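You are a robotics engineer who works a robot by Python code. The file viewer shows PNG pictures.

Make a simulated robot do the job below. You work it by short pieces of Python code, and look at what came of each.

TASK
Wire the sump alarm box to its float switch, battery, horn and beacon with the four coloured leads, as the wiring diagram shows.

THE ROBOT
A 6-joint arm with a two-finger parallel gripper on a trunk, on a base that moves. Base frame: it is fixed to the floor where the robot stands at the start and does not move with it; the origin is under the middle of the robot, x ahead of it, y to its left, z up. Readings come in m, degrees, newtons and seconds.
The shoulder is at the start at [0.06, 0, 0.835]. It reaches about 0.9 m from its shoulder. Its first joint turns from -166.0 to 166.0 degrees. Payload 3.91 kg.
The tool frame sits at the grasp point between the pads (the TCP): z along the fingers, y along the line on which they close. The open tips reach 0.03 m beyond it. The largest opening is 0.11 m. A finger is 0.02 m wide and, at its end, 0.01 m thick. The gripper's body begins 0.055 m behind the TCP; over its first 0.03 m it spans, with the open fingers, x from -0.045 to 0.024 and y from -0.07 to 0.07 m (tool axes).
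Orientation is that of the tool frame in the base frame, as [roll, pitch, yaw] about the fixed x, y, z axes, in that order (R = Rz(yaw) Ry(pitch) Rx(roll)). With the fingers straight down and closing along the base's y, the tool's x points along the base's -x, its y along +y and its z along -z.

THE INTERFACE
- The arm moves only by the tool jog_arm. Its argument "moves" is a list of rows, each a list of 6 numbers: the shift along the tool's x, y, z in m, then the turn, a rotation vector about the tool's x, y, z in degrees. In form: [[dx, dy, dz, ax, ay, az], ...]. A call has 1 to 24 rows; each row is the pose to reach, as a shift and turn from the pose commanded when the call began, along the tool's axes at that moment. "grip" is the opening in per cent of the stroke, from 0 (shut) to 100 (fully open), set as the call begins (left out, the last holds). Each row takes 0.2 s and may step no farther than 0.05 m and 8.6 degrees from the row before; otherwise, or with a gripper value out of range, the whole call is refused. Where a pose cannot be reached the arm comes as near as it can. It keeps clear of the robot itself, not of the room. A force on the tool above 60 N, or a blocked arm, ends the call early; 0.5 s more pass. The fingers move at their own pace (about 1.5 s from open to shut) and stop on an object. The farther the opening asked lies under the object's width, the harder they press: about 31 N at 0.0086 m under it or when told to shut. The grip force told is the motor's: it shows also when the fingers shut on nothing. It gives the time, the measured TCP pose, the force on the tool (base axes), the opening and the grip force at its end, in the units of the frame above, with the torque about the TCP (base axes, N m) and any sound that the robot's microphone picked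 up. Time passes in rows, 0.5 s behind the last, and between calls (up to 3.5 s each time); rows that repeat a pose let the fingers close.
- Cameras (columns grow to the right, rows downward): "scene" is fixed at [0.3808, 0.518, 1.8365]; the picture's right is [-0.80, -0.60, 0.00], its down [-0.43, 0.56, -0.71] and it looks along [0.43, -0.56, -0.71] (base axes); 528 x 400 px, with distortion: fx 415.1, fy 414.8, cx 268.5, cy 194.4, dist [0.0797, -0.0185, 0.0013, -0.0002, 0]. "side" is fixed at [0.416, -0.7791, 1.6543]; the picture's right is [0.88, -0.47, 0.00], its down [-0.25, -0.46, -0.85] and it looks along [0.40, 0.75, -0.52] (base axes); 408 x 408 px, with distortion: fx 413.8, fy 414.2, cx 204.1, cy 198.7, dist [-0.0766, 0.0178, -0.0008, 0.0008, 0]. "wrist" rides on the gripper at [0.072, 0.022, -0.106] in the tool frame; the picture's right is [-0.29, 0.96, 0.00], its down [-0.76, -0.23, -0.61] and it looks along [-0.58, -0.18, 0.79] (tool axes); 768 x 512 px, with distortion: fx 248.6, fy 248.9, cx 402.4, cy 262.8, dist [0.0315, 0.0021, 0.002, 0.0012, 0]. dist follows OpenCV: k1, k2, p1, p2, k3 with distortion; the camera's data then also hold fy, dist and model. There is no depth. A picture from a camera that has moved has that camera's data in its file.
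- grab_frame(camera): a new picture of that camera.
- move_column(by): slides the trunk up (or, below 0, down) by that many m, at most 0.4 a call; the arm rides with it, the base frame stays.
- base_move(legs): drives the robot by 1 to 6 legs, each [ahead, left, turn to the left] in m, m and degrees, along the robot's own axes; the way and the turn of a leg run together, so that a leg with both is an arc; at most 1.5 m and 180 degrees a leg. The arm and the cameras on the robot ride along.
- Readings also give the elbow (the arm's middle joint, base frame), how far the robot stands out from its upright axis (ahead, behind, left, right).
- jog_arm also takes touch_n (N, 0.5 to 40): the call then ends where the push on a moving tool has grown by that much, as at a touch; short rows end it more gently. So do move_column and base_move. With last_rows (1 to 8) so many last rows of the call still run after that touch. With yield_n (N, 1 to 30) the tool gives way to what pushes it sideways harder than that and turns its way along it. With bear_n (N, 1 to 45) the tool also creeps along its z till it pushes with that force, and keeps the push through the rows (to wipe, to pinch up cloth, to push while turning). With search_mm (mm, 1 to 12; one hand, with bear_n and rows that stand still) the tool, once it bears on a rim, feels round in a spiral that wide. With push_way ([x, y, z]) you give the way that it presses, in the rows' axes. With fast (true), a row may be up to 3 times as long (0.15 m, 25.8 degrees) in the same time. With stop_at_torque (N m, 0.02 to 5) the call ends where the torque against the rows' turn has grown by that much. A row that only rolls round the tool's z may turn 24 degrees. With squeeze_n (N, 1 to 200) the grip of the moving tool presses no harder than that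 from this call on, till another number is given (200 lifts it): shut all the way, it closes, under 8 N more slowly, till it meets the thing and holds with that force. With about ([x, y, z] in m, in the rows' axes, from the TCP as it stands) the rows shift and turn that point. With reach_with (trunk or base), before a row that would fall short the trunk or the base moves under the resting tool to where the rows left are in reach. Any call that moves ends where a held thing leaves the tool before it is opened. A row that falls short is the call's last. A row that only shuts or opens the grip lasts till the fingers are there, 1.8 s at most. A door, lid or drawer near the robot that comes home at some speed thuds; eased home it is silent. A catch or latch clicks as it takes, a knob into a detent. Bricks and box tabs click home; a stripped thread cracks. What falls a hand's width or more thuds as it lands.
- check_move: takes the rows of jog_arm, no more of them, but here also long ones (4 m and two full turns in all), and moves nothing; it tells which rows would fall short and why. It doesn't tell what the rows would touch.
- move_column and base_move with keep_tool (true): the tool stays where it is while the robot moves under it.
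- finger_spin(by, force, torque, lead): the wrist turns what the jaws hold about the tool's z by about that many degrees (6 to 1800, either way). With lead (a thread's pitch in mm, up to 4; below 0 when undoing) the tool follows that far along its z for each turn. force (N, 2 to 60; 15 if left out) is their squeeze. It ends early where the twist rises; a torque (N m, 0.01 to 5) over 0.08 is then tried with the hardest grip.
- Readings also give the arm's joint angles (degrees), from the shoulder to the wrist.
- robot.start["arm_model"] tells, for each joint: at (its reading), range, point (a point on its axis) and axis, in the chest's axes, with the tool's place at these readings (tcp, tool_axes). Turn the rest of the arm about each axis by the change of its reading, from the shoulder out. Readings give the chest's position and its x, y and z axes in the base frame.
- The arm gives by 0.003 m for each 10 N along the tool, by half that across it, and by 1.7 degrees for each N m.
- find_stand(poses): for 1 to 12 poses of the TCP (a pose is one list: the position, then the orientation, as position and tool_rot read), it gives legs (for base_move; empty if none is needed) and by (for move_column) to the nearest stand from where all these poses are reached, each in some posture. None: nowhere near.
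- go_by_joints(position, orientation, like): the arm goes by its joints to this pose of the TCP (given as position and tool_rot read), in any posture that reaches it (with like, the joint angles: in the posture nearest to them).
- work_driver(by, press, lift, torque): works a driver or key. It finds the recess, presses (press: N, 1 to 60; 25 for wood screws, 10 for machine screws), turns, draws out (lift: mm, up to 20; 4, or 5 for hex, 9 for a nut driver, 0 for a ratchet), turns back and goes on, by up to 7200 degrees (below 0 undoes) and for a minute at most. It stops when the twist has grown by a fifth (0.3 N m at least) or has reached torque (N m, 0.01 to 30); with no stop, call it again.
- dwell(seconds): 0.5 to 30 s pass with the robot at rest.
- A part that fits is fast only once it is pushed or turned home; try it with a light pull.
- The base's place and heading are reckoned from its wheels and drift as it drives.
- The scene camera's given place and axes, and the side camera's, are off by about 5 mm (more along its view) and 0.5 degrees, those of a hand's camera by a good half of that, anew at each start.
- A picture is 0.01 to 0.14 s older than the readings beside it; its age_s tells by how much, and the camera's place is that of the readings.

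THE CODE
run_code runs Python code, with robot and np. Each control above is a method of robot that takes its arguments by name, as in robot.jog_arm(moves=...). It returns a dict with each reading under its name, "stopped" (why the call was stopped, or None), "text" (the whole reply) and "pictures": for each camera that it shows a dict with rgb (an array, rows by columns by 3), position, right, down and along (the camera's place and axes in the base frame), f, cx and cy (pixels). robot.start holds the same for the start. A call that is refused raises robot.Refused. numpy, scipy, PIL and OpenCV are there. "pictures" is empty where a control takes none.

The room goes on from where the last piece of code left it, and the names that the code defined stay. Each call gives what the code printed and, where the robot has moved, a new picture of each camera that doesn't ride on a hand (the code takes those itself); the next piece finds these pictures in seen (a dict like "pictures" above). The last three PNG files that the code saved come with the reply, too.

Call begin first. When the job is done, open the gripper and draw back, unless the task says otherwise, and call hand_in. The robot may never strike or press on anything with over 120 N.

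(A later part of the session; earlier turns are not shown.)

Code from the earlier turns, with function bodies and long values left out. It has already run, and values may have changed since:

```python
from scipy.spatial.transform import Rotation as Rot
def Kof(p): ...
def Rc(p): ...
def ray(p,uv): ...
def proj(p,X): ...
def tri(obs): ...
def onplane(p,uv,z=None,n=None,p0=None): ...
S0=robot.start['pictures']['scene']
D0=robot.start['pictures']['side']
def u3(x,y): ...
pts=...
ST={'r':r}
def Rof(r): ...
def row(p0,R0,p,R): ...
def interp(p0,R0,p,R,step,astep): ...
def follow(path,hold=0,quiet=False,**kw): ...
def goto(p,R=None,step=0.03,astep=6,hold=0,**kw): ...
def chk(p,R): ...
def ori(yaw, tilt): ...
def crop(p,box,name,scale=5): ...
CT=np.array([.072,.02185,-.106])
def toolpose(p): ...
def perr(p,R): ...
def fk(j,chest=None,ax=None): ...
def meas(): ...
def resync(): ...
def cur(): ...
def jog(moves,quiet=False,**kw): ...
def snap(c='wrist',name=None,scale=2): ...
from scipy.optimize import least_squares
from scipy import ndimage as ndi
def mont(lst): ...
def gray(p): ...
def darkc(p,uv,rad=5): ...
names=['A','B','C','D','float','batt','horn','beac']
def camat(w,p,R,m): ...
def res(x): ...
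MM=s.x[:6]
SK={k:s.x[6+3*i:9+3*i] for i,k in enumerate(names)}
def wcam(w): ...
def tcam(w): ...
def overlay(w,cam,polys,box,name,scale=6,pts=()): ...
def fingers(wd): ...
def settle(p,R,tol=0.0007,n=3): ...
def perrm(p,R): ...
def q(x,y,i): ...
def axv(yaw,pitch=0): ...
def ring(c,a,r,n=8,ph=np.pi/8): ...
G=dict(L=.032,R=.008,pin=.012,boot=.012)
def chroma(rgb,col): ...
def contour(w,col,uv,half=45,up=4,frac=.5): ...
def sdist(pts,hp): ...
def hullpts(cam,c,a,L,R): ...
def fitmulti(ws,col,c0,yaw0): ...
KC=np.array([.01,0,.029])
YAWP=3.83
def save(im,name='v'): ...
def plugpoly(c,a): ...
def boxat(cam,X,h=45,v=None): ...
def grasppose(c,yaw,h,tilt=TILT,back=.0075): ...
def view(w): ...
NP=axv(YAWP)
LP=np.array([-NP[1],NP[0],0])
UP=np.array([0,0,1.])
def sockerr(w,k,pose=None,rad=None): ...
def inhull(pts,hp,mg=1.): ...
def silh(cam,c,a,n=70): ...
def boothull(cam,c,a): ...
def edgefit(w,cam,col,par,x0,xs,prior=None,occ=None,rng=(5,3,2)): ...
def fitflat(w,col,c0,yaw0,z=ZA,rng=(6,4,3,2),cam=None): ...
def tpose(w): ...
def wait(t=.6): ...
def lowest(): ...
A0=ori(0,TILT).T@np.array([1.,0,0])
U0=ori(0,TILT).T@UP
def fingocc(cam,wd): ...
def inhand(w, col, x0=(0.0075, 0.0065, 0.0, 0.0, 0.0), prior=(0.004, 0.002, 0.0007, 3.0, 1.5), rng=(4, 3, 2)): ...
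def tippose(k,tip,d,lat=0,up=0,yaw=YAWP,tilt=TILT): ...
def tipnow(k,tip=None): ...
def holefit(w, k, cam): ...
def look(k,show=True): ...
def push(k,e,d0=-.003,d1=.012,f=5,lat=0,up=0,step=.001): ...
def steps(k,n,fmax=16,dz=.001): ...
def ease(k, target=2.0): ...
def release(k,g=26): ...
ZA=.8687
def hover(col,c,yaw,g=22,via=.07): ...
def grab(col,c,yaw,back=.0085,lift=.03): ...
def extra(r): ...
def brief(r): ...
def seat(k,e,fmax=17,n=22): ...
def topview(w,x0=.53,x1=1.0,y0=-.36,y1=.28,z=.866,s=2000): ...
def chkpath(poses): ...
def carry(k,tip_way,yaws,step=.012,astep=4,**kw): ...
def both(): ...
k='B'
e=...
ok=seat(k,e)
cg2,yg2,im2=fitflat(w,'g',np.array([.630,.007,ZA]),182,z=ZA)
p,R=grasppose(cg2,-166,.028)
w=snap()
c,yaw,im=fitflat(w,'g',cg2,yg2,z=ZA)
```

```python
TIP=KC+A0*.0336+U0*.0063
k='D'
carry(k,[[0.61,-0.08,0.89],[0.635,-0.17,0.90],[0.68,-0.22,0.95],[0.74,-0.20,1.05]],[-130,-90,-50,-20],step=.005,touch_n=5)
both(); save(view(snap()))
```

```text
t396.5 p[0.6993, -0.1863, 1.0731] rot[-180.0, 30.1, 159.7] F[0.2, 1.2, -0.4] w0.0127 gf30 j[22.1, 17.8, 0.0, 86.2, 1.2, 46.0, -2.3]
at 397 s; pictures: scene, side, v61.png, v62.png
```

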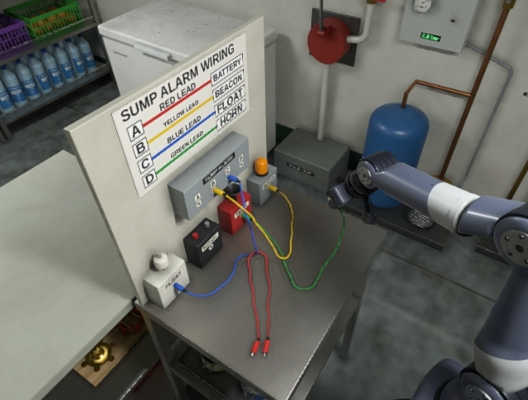

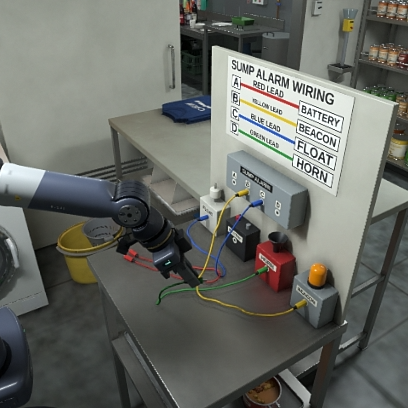

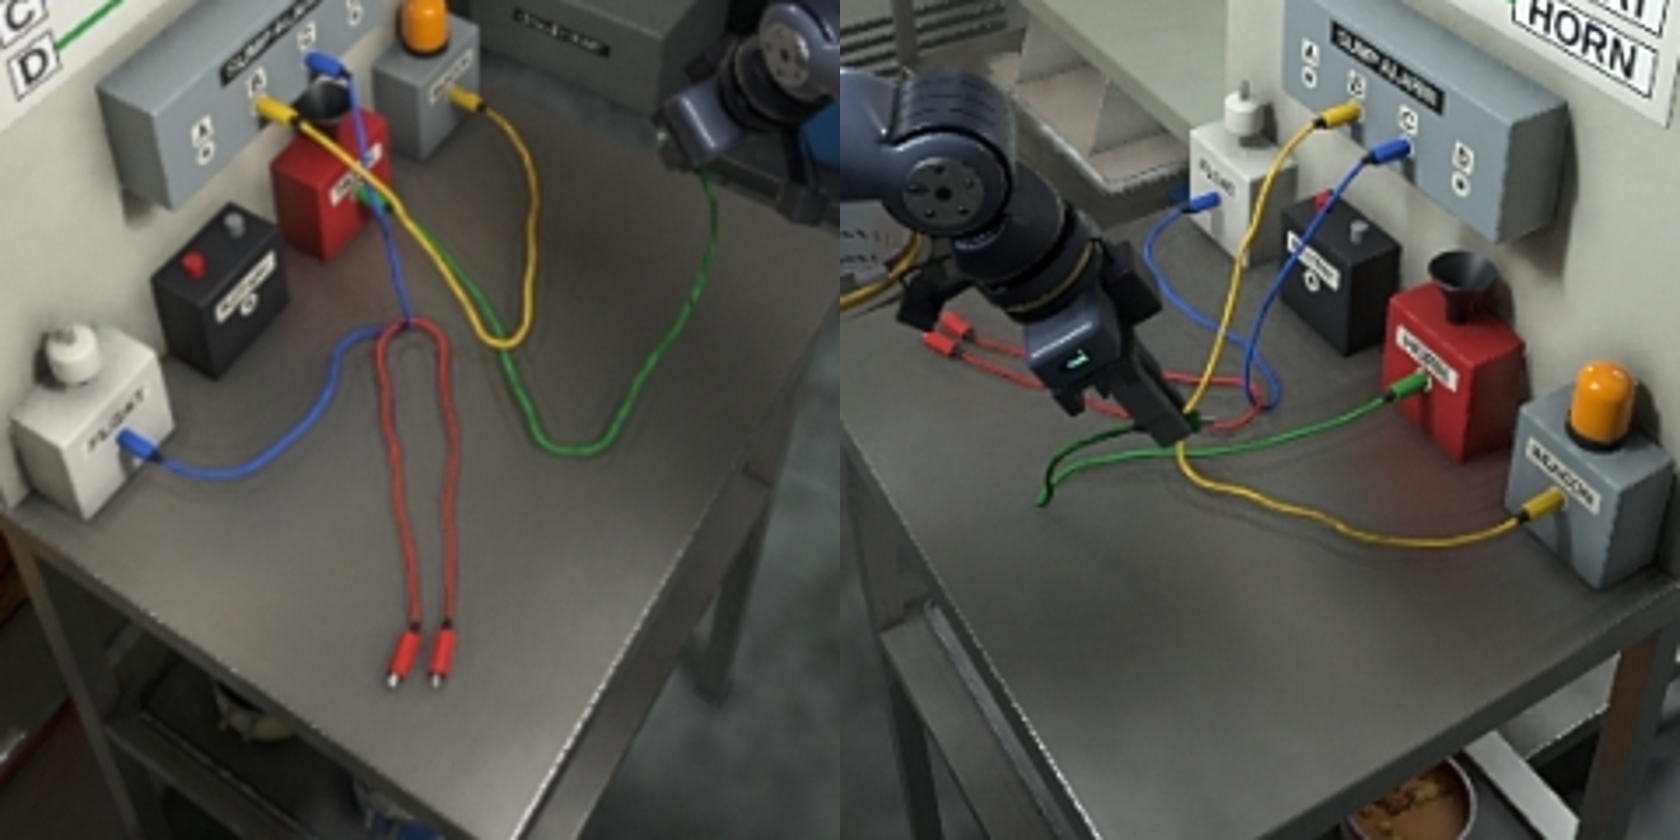

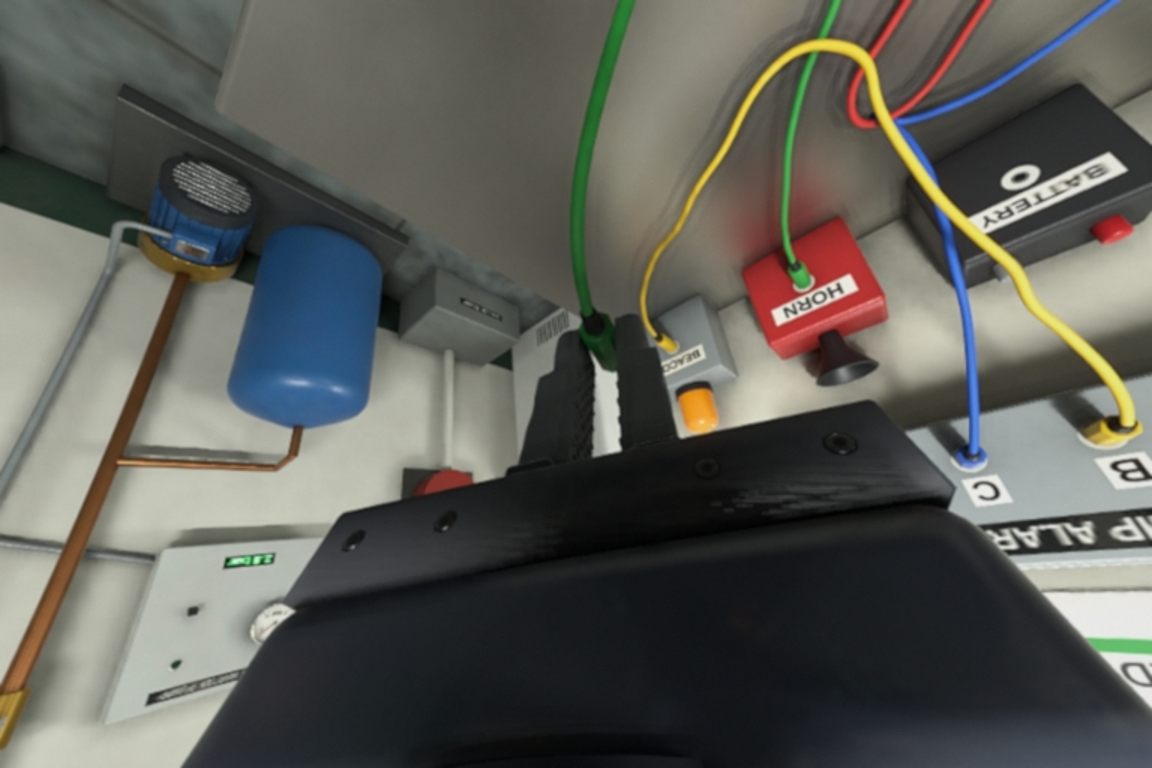

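```python
carry(k,[[0.83,-0.16,1.10],SK[k]-NP*.04+LP*.010-UP*.005],[0,YAWP],step=.005,touch_n=5)
w=snap(); save(view(w))
if not ST['r']['stopped']:
    e=look(k); w=snap(); x,tip,a,im=inhand(w,'g',x0=(.008,.0065,0,0,0)); save(im)
```

```text
t406.5 p[0.8921, -0.1208, 1.1194] rot[179.8, 30.0, -176.4] F[-0.1, -0.2, -0.8] w0.0127 gf31 j[12.9, 44.5, 0.0, 38.5, 9.1, 68.2, -17.8]  
offset by command: lat 0.3 up 0.8; by readings: lat -0.3 up 0.1 along by readings [-11.5   9.2  -5.1]
inhand along 9.4 up 5.8 side -0.1 pitch -1.2 yaw -0.1 res 0.21 tip rel [34.4  5.2 -0.1]
at 409 s; pictures: scene, side, v63.png, v64.png, v65.png
```

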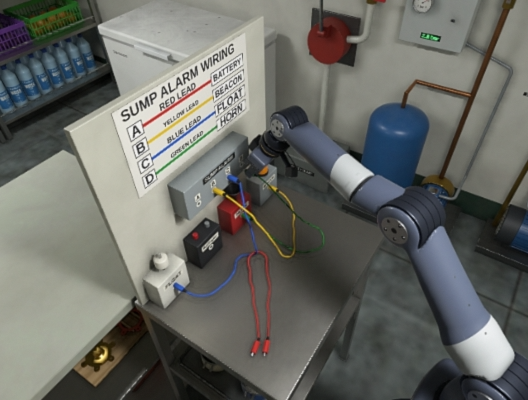

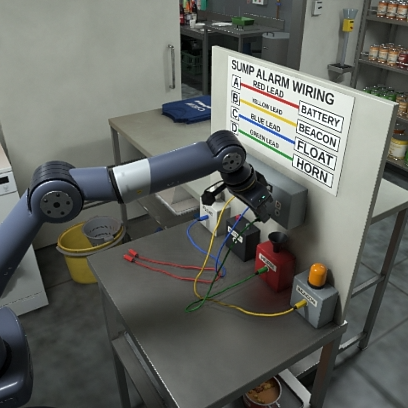

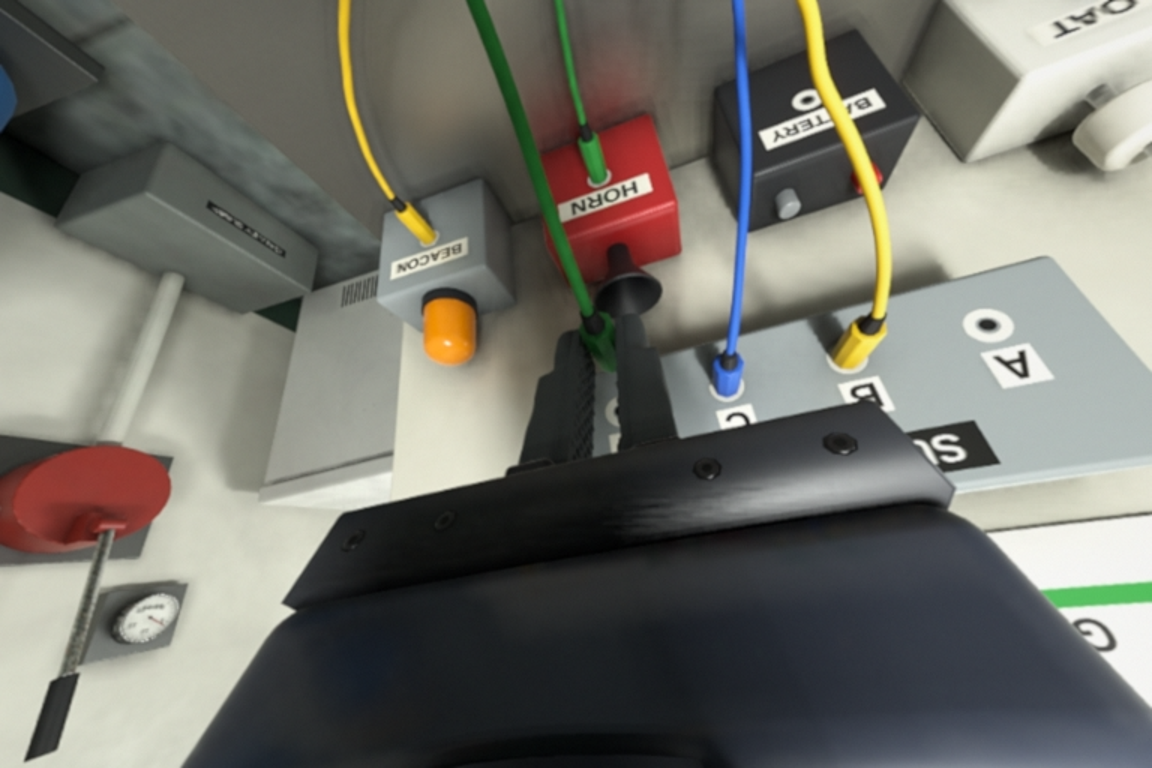

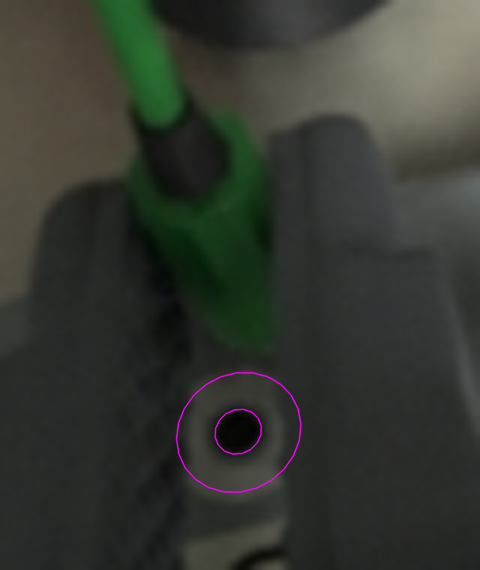

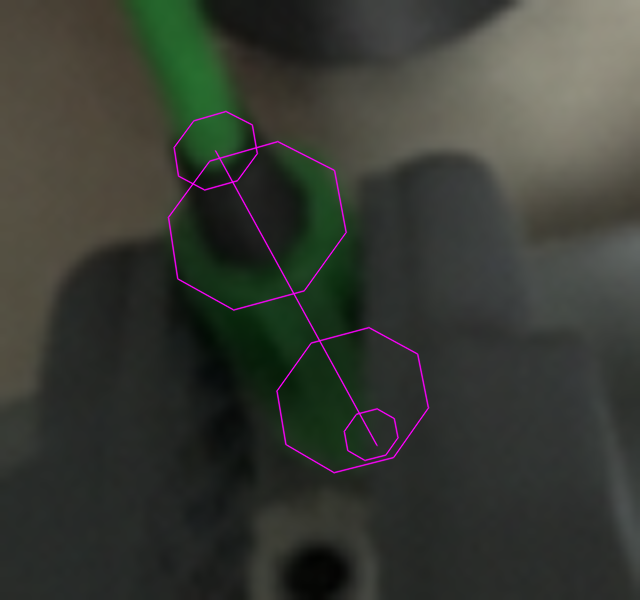

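```python
p,R=tippose(k,TIP,-.025,lat=.0095,up=-.005); goto(p,R,step=.006,quiet=True)
r=robot.move_column(by=0.07,keep_tool=True); ST['r']=r; print(brief(r)); wait(1.0); resync()
e=look(k)
ok=seat(k,e)
if ok:
    ease(k); release(k)
    w=snap(); save(overlay(w,wcam(w),plugpoly(SK[k]-NP*G['L']/2,NP),boxat(wcam(w),SK[k],60,60),None,5))
```

```text
t411.5 p[0.9074, -0.1196, 1.1176] rot[179.8, 30.0, -176.3] F[-0.2, -0.4, -0.9] w0.0127 gf31 j[12.4, 48.2, 0.0, 43.9, 9.6, 59.1, -19.0] 
offset by command: lat -0.1 up 0.7; by readings: lat -0.8 up -0.1 along by readings [-11.3   9.1  -5.2]
before [-3.6 -1.   1.1] [0.19, -0.53, -0.16]
t418.3 p[0.9363, -0.1266, 1.1262] rot[179.7, 30.0, -176.3] F[-2.0, 1.4, -0.8] w0.0127 gf31 j[12.5, 54.6, 0.0, 31.3, 9.2, 65.5, -18.0] STOP stopped in row 10: the force on the tool changed by as much as 
after [ 2.2 -0.3  2. ]
rest [ 2.2 -0.3  2. ] [-2.15, 1.14, -0.58] [0.02, 0.07, 0.02] []
0 [ 2.5 -0.   1.3] F -3.9 1.1 -1.0
1 [ 3.7 -0.2  0.4] F -5.3 1.0 -0.8
2 [ 4.  -0.2  0.5] F -6.8 1.6 -1.0
3 [ 3.5 -1.1  1.6] F -7.9 2.7 -0.5
4 [ 4.6 -0.7  1.2] F -9.4 2.3 -0.3
5 [ 5.  -0.8  1.2] F -10.7 3.0 0.5
6 [ 7.1 -1.1  0.5] F -9.5 2.6 -0.8
7 [ 7.4 -0.7  0.8] F -9.5 2.2 0.6
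t425.3 p[0.9437, -0.1258, 1.1252] rot[179.6, 29.4, -176.2] F[-9.0, 2.4, -1.9] w0.0127 gf31 j[12.4, 56.8, 0.0, 27.1, 9.0, 67.9, -17.6]  [-9.42, 2.21, -1.14] heard: snap
8 [ 9.  -0.4  0.7] F -9.3 2.8 -1.1
9 [ 9.1 -0.5  0.8] F -10.6 2.4 -0.7
10 [ 8.8 -0.4  0.9] F -13.3 2.2 -0.7
11 [ 9.  -0.3  0.8] F -16.2 1.5 -0.6
12 [9.3 0.2 0.4] F -17.9 0.9 -1.0
snap True
 ease [ 9.2 -0.4  1. ] F along -8.1 lat 0.6 up 0.4
 ease [9.2 0.2 1.2] F along 2.3 lat 0.6 up -0.3
t431.2 p[0.9425, -0.1269, 1.1254] rot[-180.0, 29.9, -176.3] F[0.1, 0.5, 0.5] w0.0285 gf0 j[12.3, 55.8, 0.0, 28.9, 8.7, 66.5, -17.5]  [0.76, 0.41, 0.05]
t433.5 p[0.9094, -0.1301, 1.1758] rot[-180.0, 29.9, -176.2] F[0.0, -0.2, -0.1] w0.0285 gf0 j[13.3, 48.3, 0.0, 33.9, 9.1, 69.2, -18.2]  [-0.6, 0.12, -0.09]
at 434 s; pictures: scene, side, v66.png, v67.png
```

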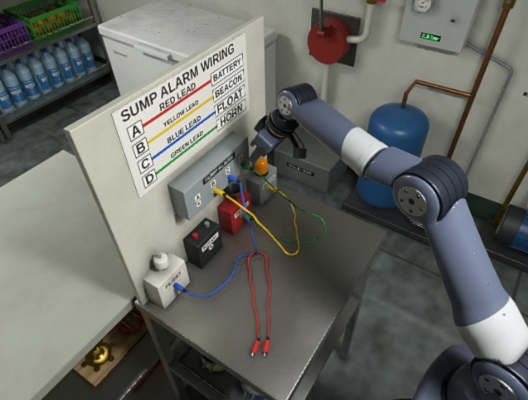

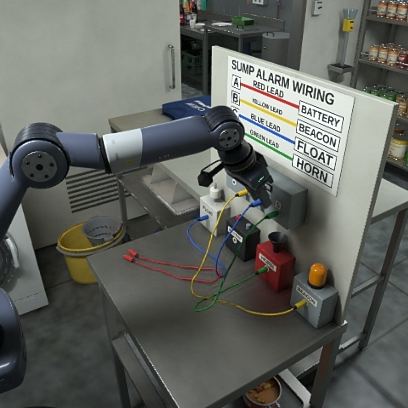

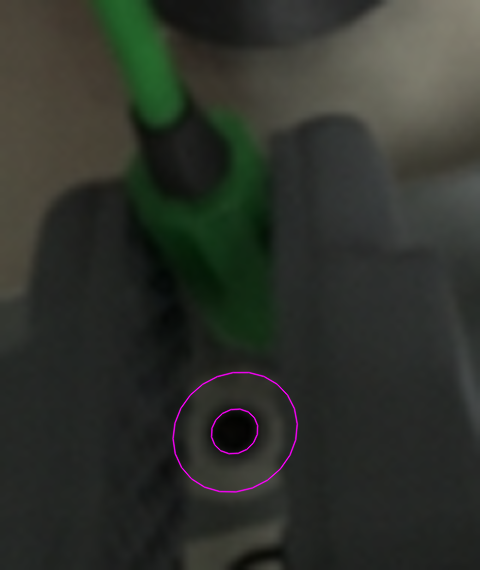

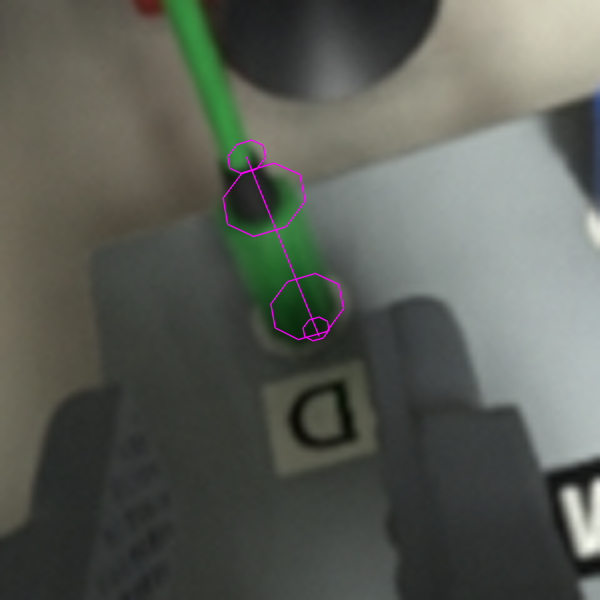

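```python
goto([0.76,-0.10,1.20],ori(0,20),quiet=True)
goto([0.70,0.12,1.12],ori(40,0),grip=100,quiet=True)
r=robot.move_column(by=-0.07); ST['r']=r; wait(1.0); resync()
goto([0.70,0.20,0.96],ori(110,0),hold=6); w=snap(); save(topview(w,.63,.80,.05,.24,s=5000))
cr1,yr1,im1=fitflat(w,'r',np.array([.695,.178,ZA]),107,z=ZA)
cr2,yr2,im2=fitflat(w,'r',np.array([.676,.163,ZA]),120,z=ZA); save(np.hstack([im1,im2]))
```

```text
t443.4 p[0.6995, 0.2023, 0.9602] rot[179.9, 0.1, -70.6] F[-0.2, -0.2, 0.9] w0.1098 gf0 j[-23.4, 38.4, 0.0, 71.4, 0.1, 70.2, -86.2]  [-0.12, -0.03, -0.16]
plug [0.6952 0.1783 0.8687] yaw 106.7 res 0.21
plug [0.6748 0.1616 0.8687] yaw 116.1 res 0.21
at 443 s; pictures: scene, side, v68.png, v69.png
```

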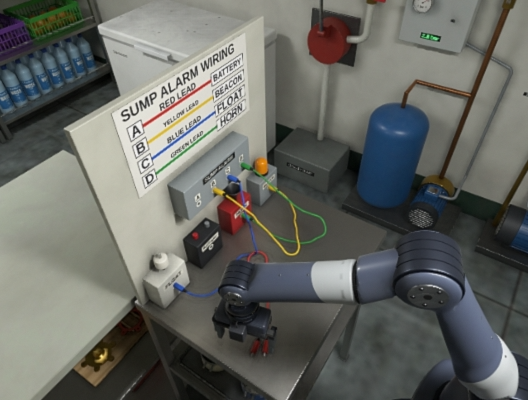

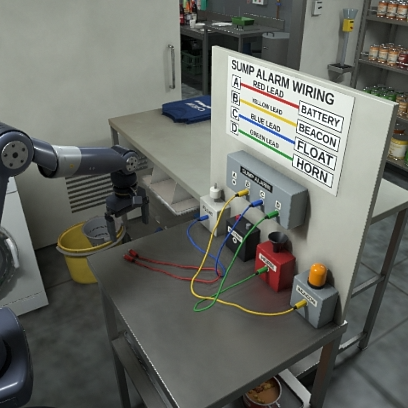

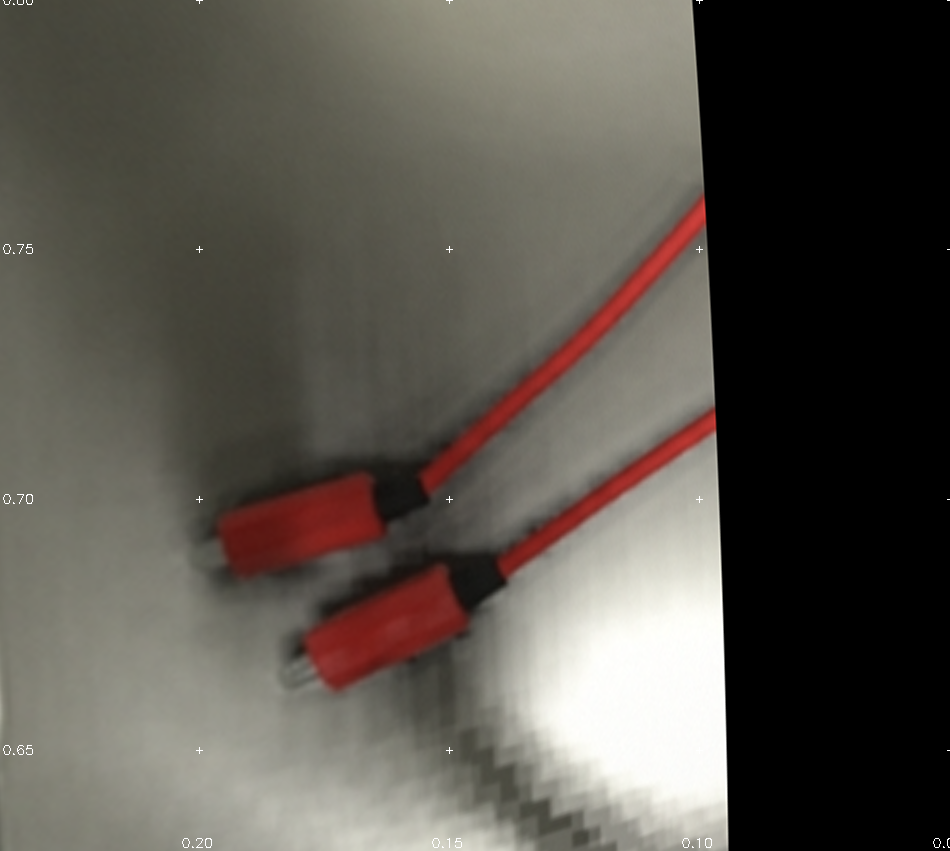

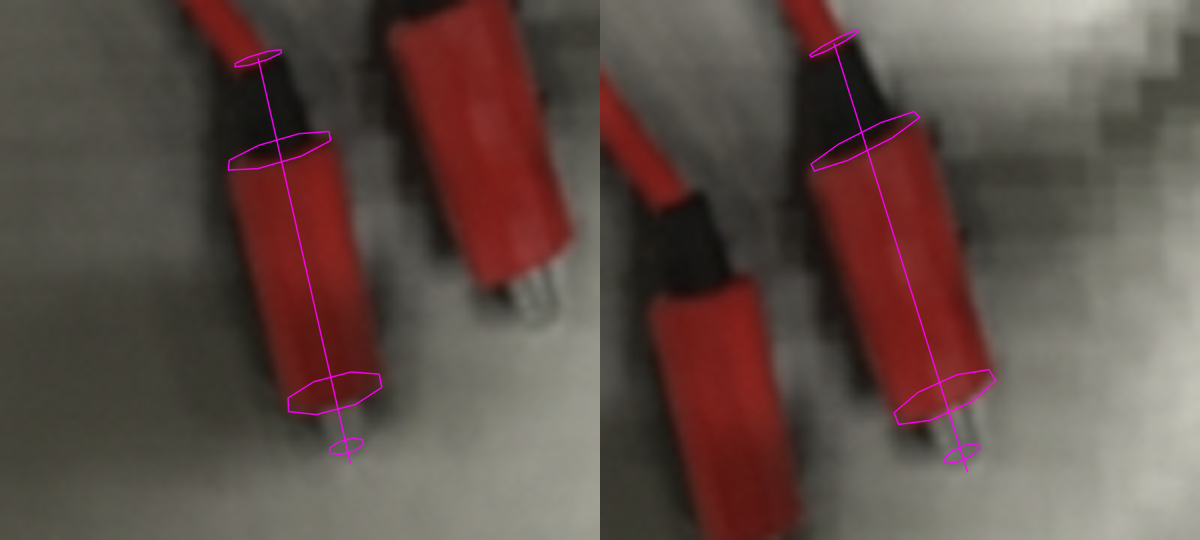

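```python
a=axv(107);l=np.array([-a[1],a[0],0])
p=cr1+a*.0135-l*.001; p[2]=.915; R=ori(107,0)
goto(p,R,step=.012,grip=18,hold=8); w=snap()
c,yaw,im=fitflat(w,'r',cr1,yr1,z=ZA,rng=(4,3,2),cam=camat(w,*cur(),MM)); save(im)
if np.linalg.norm(c-cr1)<.004:
    p=c+a*.0135-l*.001; p[2]=.907; goto(p,R,step=.004,hold=2,quiet=True)
    r=goto([p[0],p[1],.8925],R,step=.001,touch_n=2.5); print(meas()[0])
    if meas()[0][2]<.895:
        r=jog([[0]*6]*6,grip=0,squeeze_n=15); save(view(snap()))
```

```text
t445.9 p[0.6921, 0.1926, 0.9161] rot[-180.0, 0.1, -73.2] F[-0.8, 0.0, -0.3] w0.0193 gf0 j[-22.8, 40.2, 0.0, 76.8, 0.1, 62.9, -84.3]  [-0.05, 0.06, -0.24]
plug [0.6956 0.1753 0.8687] yaw 107.1 res 0.23
t450.3 p[0.692, 0.1896, 0.8931] rot[-180.0, 0.1, -73.2] F[-0.2, -0.3, -0.3] w0.0193 gf0 j[-22.4, 42.1, 0.0, 78.2, 0.1, 59.6, -84.7]  
[0.6922 0.1898 0.8934]
t452.1 p[0.6924, 0.1907, 0.8931] rot[179.9, 0.0, -73.2] F[0.8, -0.1, -0.6] w0.0128 gf13 j[-22.5, 42.2, 0.0, 78.1, 0.1, 59.8, -84.5]  [0.16, -0.12, 0.11]
at 452 s; pictures: scene, side, v70.png, v71.png
```

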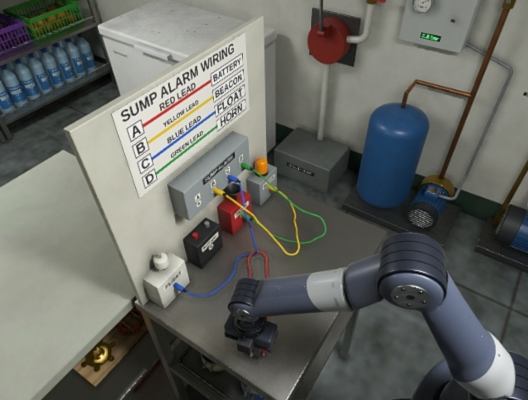

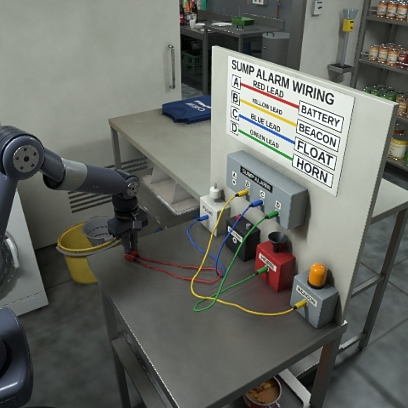

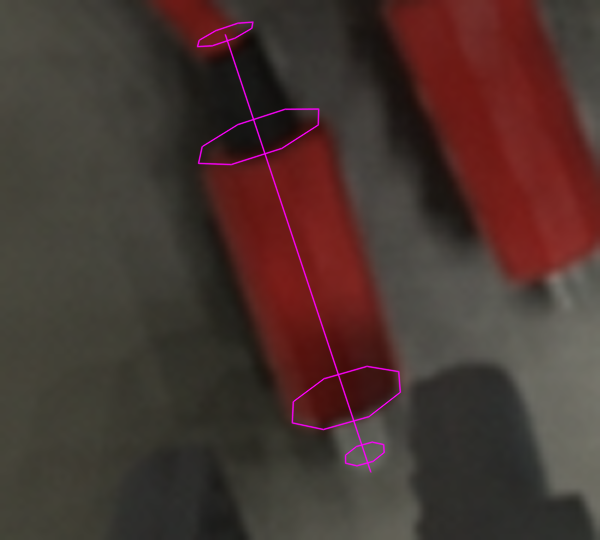

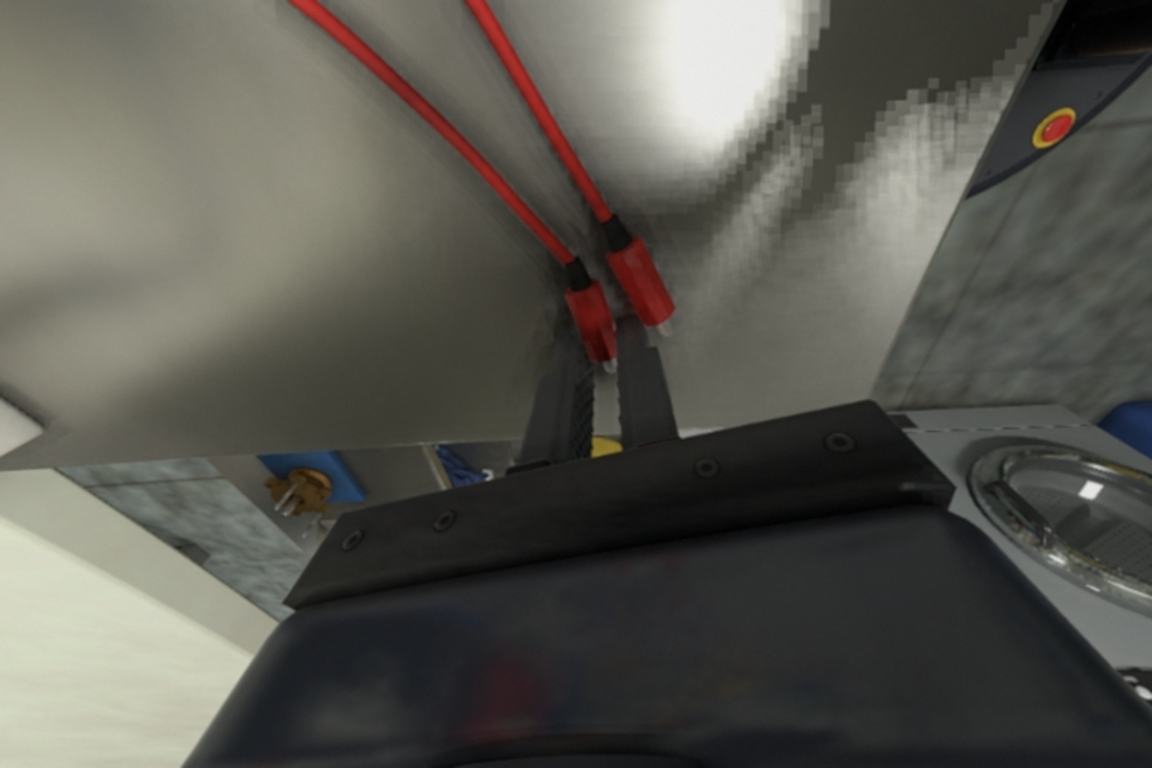

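```python
pc,Rcm=cur(); goto(pc+[0,0,.005],Rcm,step=.003,quiet=True)
goto([.76,.203,pc[2]+.005],ori(92,0),step=.006,astep=2,quiet=True)
goto([.76,.203,pc[2]],step=.002,hold=2,quiet=True)
jog([[0]*6]*2,grip=24,squeeze_n=200)
pc,Rcm=cur(); goto(pc+[0,0,.04],Rcm,step=.01,hold=4,quiet=True); w=snap()
c,yaw,im=fitflat(w,'r',np.array([.7605,.190,ZA]),92,z=ZA,rng=(9,6,4,2)); save(im)
c0=c.copy()
c,yaw=hover('r',c,yaw,g=24,via=.02)
```

```text
t457.6 p[0.7601, 0.2054, 0.8926] rot[179.9, -0.1, -88.1] F[0.2, -0.7, -0.8] w0.0261 gf0 j[-21.2, 51.4, 0.0, 61.0, 0.1, 67.7, -70.7]  [-0.03, -0.06, -0.34]
plug [0.7608 0.1931 0.8687] yaw 92.4 res 0.26
t462.4 p[0.7611, 0.1814, 0.9227] rot[180.0, 30.1, -87.8] F[-0.1, 0.1, -0.2] w0.0261 gf0 j[-8.4, 47.3, 0.0, 68.2, 33.5, 65.0, -98.5]  [0.02, -0.15, -0.19]
plug [0.7607 0.191  0.8687] yaw 92.5 res 0.26
at 462 s; pictures: scene, side, v72.png, v73.png, v74.png
```

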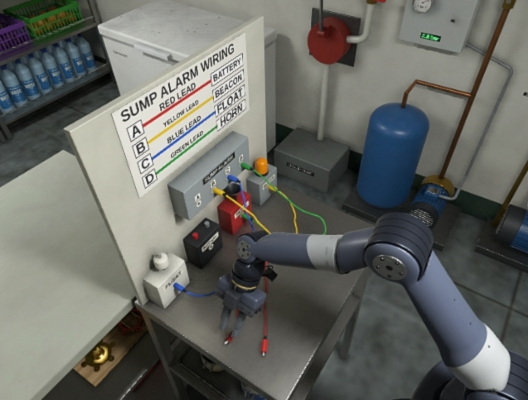

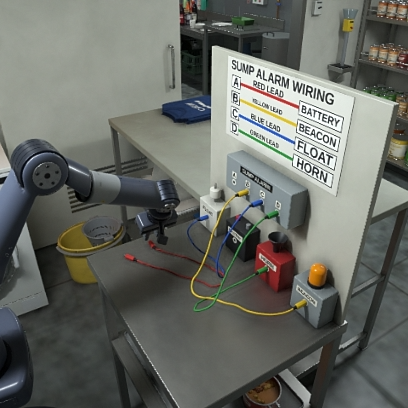

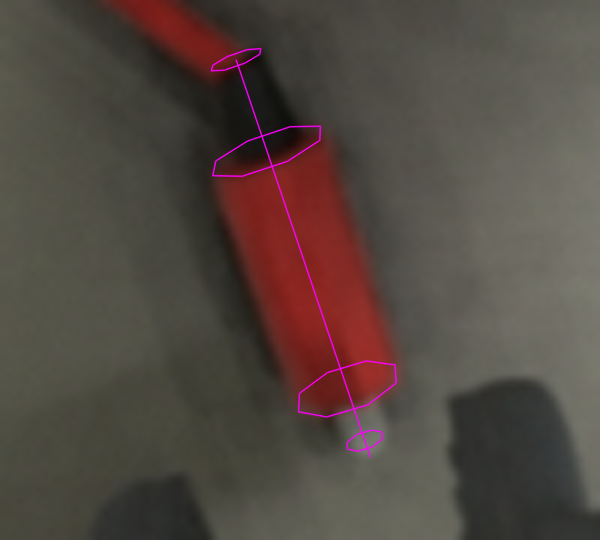

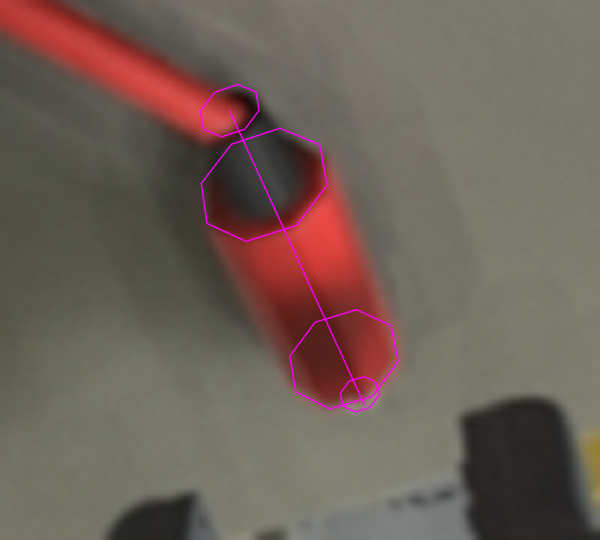

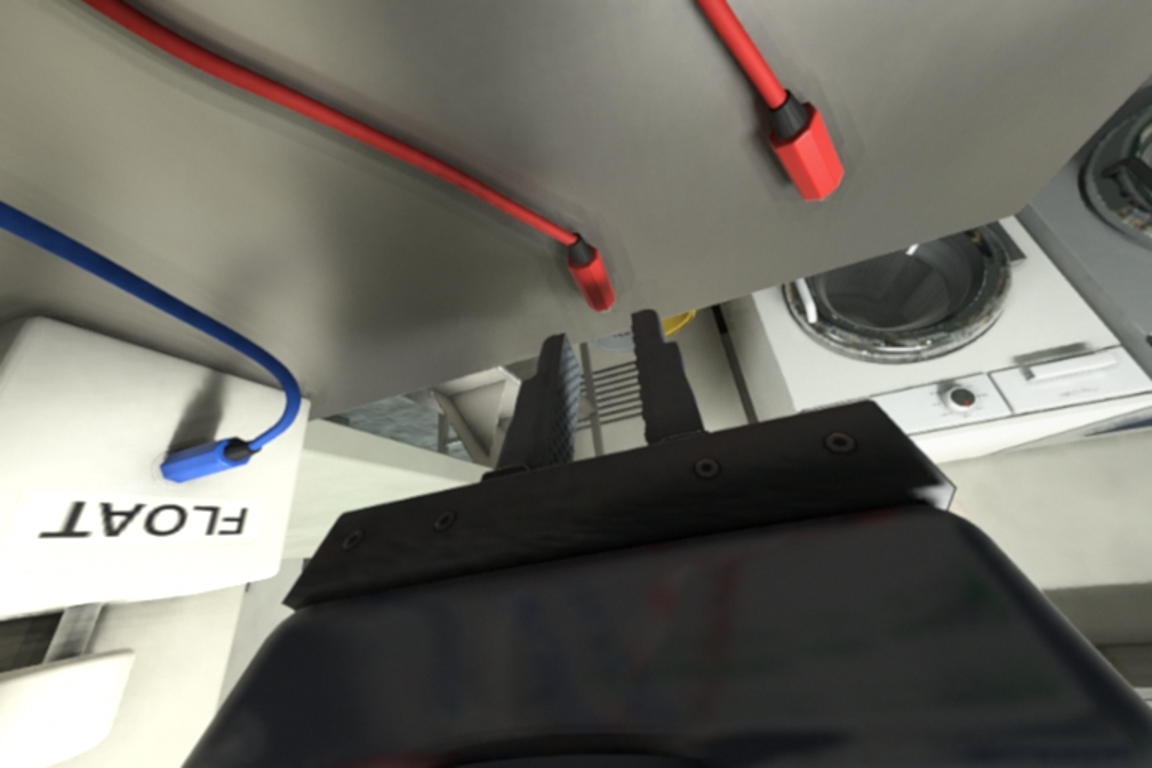

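```python
tip=grab('r',np.array([.7607,.1918,ZA]),92.5,lift=.02)
# calibrate the two fixed cameras on the measured sockets, then carve out the hanging leads
def refit(cam,obs):
    def mk(x):
        q_=dict(cam);Rm=Rot.from_rotvec(x[3:]).as_matrix()@Rc(cam);q_['position']=cam['position']+x[:3];q_['right'],q_['down'],q_['along']=Rm.T;return q_
    f=lambda x:np.r_[np.concatenate([proj(mk(x),SK[k_])[0]-uv for k_,uv in obs.items()])/.4,x[:3]/.008,x[3:]/.01]
    return mk(least_squares(f,np.zeros(6),x_scale=.001).x)
SC=refit(S0,{k_:np.array(u3(*pts[k_][0])) for k_ in names});DC=refit(D0,{k_:np.array(u3(*pts[k_][1])) for k_ in names})
sa,sb=seen['scene']['rgb'],seen['side']['rgb']
from matplotlib import use
```

```text
t466.7 p[0.7601, 0.1779, 0.8918] rot[180.0, 30.1, -88.0] F[-1.0, 0.6, -0.1] w0.0261 gf0 j[-8.1, 50.0, 0.0, 69.5, 34.5, 61.9, -101.2] STOP stopped in row 10: the force on the tool changed by as much as 
low -0.0011
t468.8 p[0.7615, 0.1787, 0.8918] rot[-180.0, 30.1, -87.9] F[0.8, -0.1, -0.6] w0.0125 gf31 j[-8.1, 50.0, 0.0, 69.4, 34.4, 62.1, -101.0]  [-0.18, -0.16, 0.11]
t469.9 p[0.761, 0.178, 0.9139] rot[-180.0, 30.1, -87.7] F[-0.1, 0.1, -0.3] w0.0125 gf31 j[-8.0, 48.1, 0.0, 68.7, 33.7, 64.1, -99.5]  [0.12, 0.07, -0.09]
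inhand along 8.1 up 5.9 side 0.2 pitch -0.3 yaw 1.0 res 0.16 tip rel [33.1  5.8  0.6]
Traceback (most recent call last):
  File "code55", line 10, in <module>
    from matplotlib import use
ModuleNotFoundError: No module named 'matplotlib'
at 470 s; pictures: scene, side, v75.png
```

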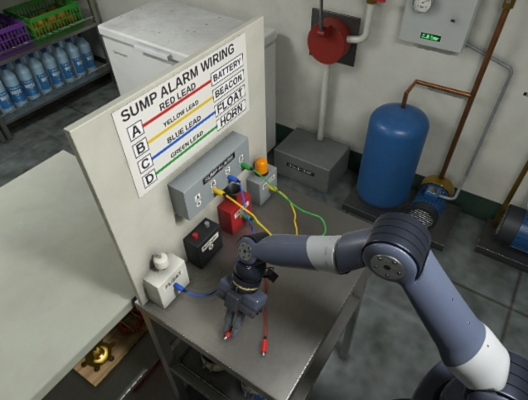

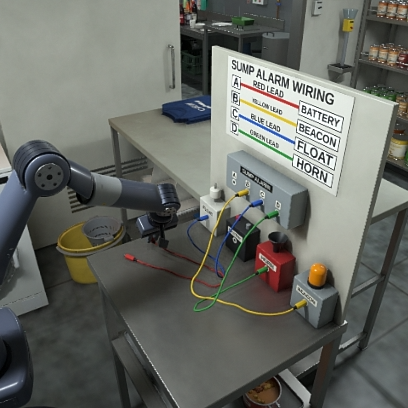

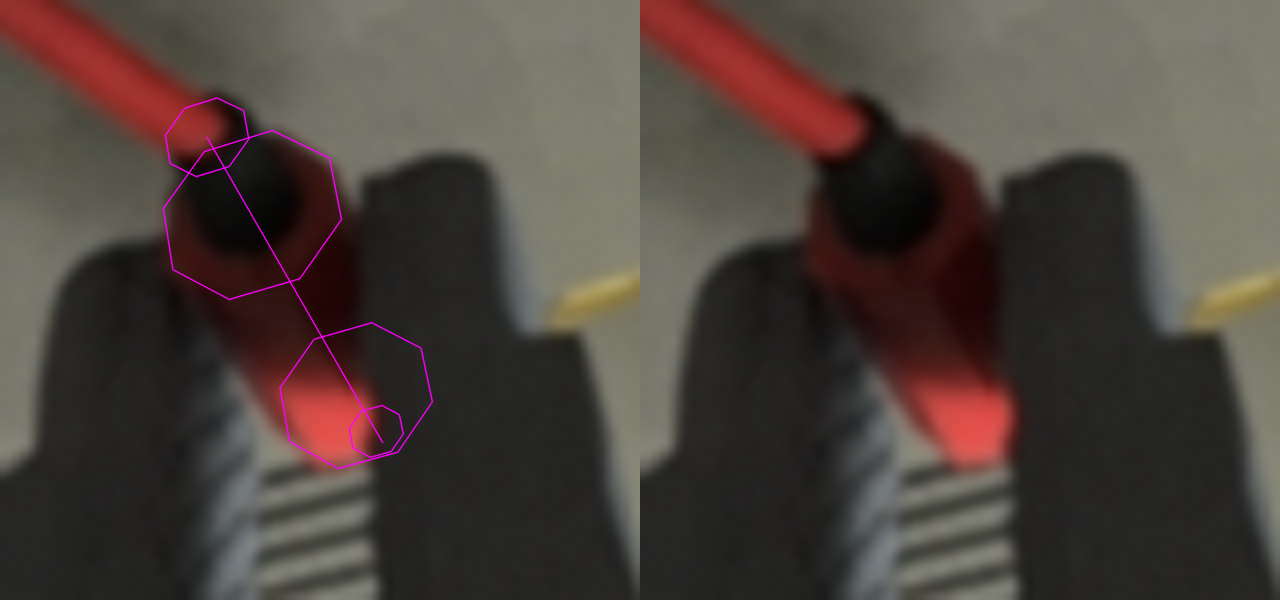

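```python
sa,sb=snap('scene')['rgb'],snap('side')['rgb']
gx,gy,gz=np.meshgrid(np.arange(.75,.95,.003),np.arange(-.1,.05,.003),np.arange(.9,1.11,.02),indexing='ij');Vx=np.c_[gx.ravel(),gy.ravel(),gz.ravel()]
ua,ub=proj(SC,Vx),proj(DC,Vx)
for col in 'yb':
    va=ndi.map_coordinates(chroma(sa,col),[ua[:,1],ua[:,0]],order=1);vb=ndi.map_coordinates(chroma(sb,col),[ub[:,1],ub[:,0]],order=1);v=np.minimum(va,vb)
    for z in np.unique(Vx[:,2]):
        m=Vx[:,2]==z;i=np.argmax(v[m]);print(col,Vx[m][i],round(float(v[m][i])))
p,R=tippose('batt',KC+A0*.033+U0*.006,.01)
for nm,x in dict(bodyR=[-.045,-.07,-.055],bodyR2=[.024,-.07,-.085],wrist=[0,0,-.205],cam=CT).items(): print(nm,p+R@np.array(x))
```

```text
y [ 0.804 -0.016  0.9  ] 14
y [ 0.849 -0.088  0.92 ] 24
y [0.882 0.029 0.94 ] 13
y [ 0.948 -0.1    0.96 ] 21
y [ 0.768 -0.1    0.98 ] 73
y [ 0.831 -0.043  1.   ] 88
y [ 0.84  -0.037  1.02 ] 91
y [ 0.855 -0.031  1.04 ] 73
y [ 0.867 -0.025  1.06 ] 79
y [ 0.885 -0.016  1.08 ] 70
y [ 0.945 -0.004  1.1  ] 140
b [0.876 0.02  0.9  ] 25
b [ 0.864 -0.034  0.92 ] 20
b [ 0.864 -0.025  0.94 ] 21
b [ 0.825 -0.007  0.96 ] 16
b [ 0.87  -0.034  0.98 ] 28
b [ 0.882 -0.04   1.   ] 47
b [ 0.891 -0.04   1.02 ] 34
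b [0.828 0.035 1.04 ] 15
b [ 0.846 -0.001  1.06 ] 47
b [ 0.921 -0.058  1.08 ] 39
b [ 0.948 -0.064  1.1  ] 88
bodyR [ 0.9506 -0.0315  1.0069]
bodyR2 [ 0.876  -0.0365  0.9984]
wrist [0.8322 0.0307 1.1143]
cam [0.8179 0.0516 0.9925]
at 470 s; pictures: none, as the robot has not moved
```

```python
TIP=KC+A0*.0330+U0*.0060
k='batt'
carry(k,[[0.82,0.195,0.935],[0.88,0.14,0.94],[0.915,0.085,0.93],SK[k]-NP*.025+LP*.012],[55,18,YAWP,YAWP],step=.005,astep=3,touch_n=4)
w=snap(); save(view(w))
if not ST['r']['stopped']:
    e=look(k); w=snap(); x,tip,a,im=inhand(w,'r',x0=(.008,.006,0,0,0)); save(im)
```

```text
t483.0 p[0.9007, 0.0481, 0.9347] rot[179.7, 29.6, -176.2] F[-0.7, 0.6, 0.9] w0.0125 gf31 j[-4.1, 50.5, 0.0, 59.6, 0.4, 40.2, -0.1]  
offset by command: lat -1.3 up 1.0; by readings: lat -0.3 up 0.1 along by readings [-9.3 10.4 -6.1]
inhand along 6.4 up 6.2 side 0.1 pitch -0.1 yaw -0.2 res 0.18 tip rel [31.4  6.1  0. ]
at 485 s; pictures: scene, side, v76.png, v77.png, v78.png
```

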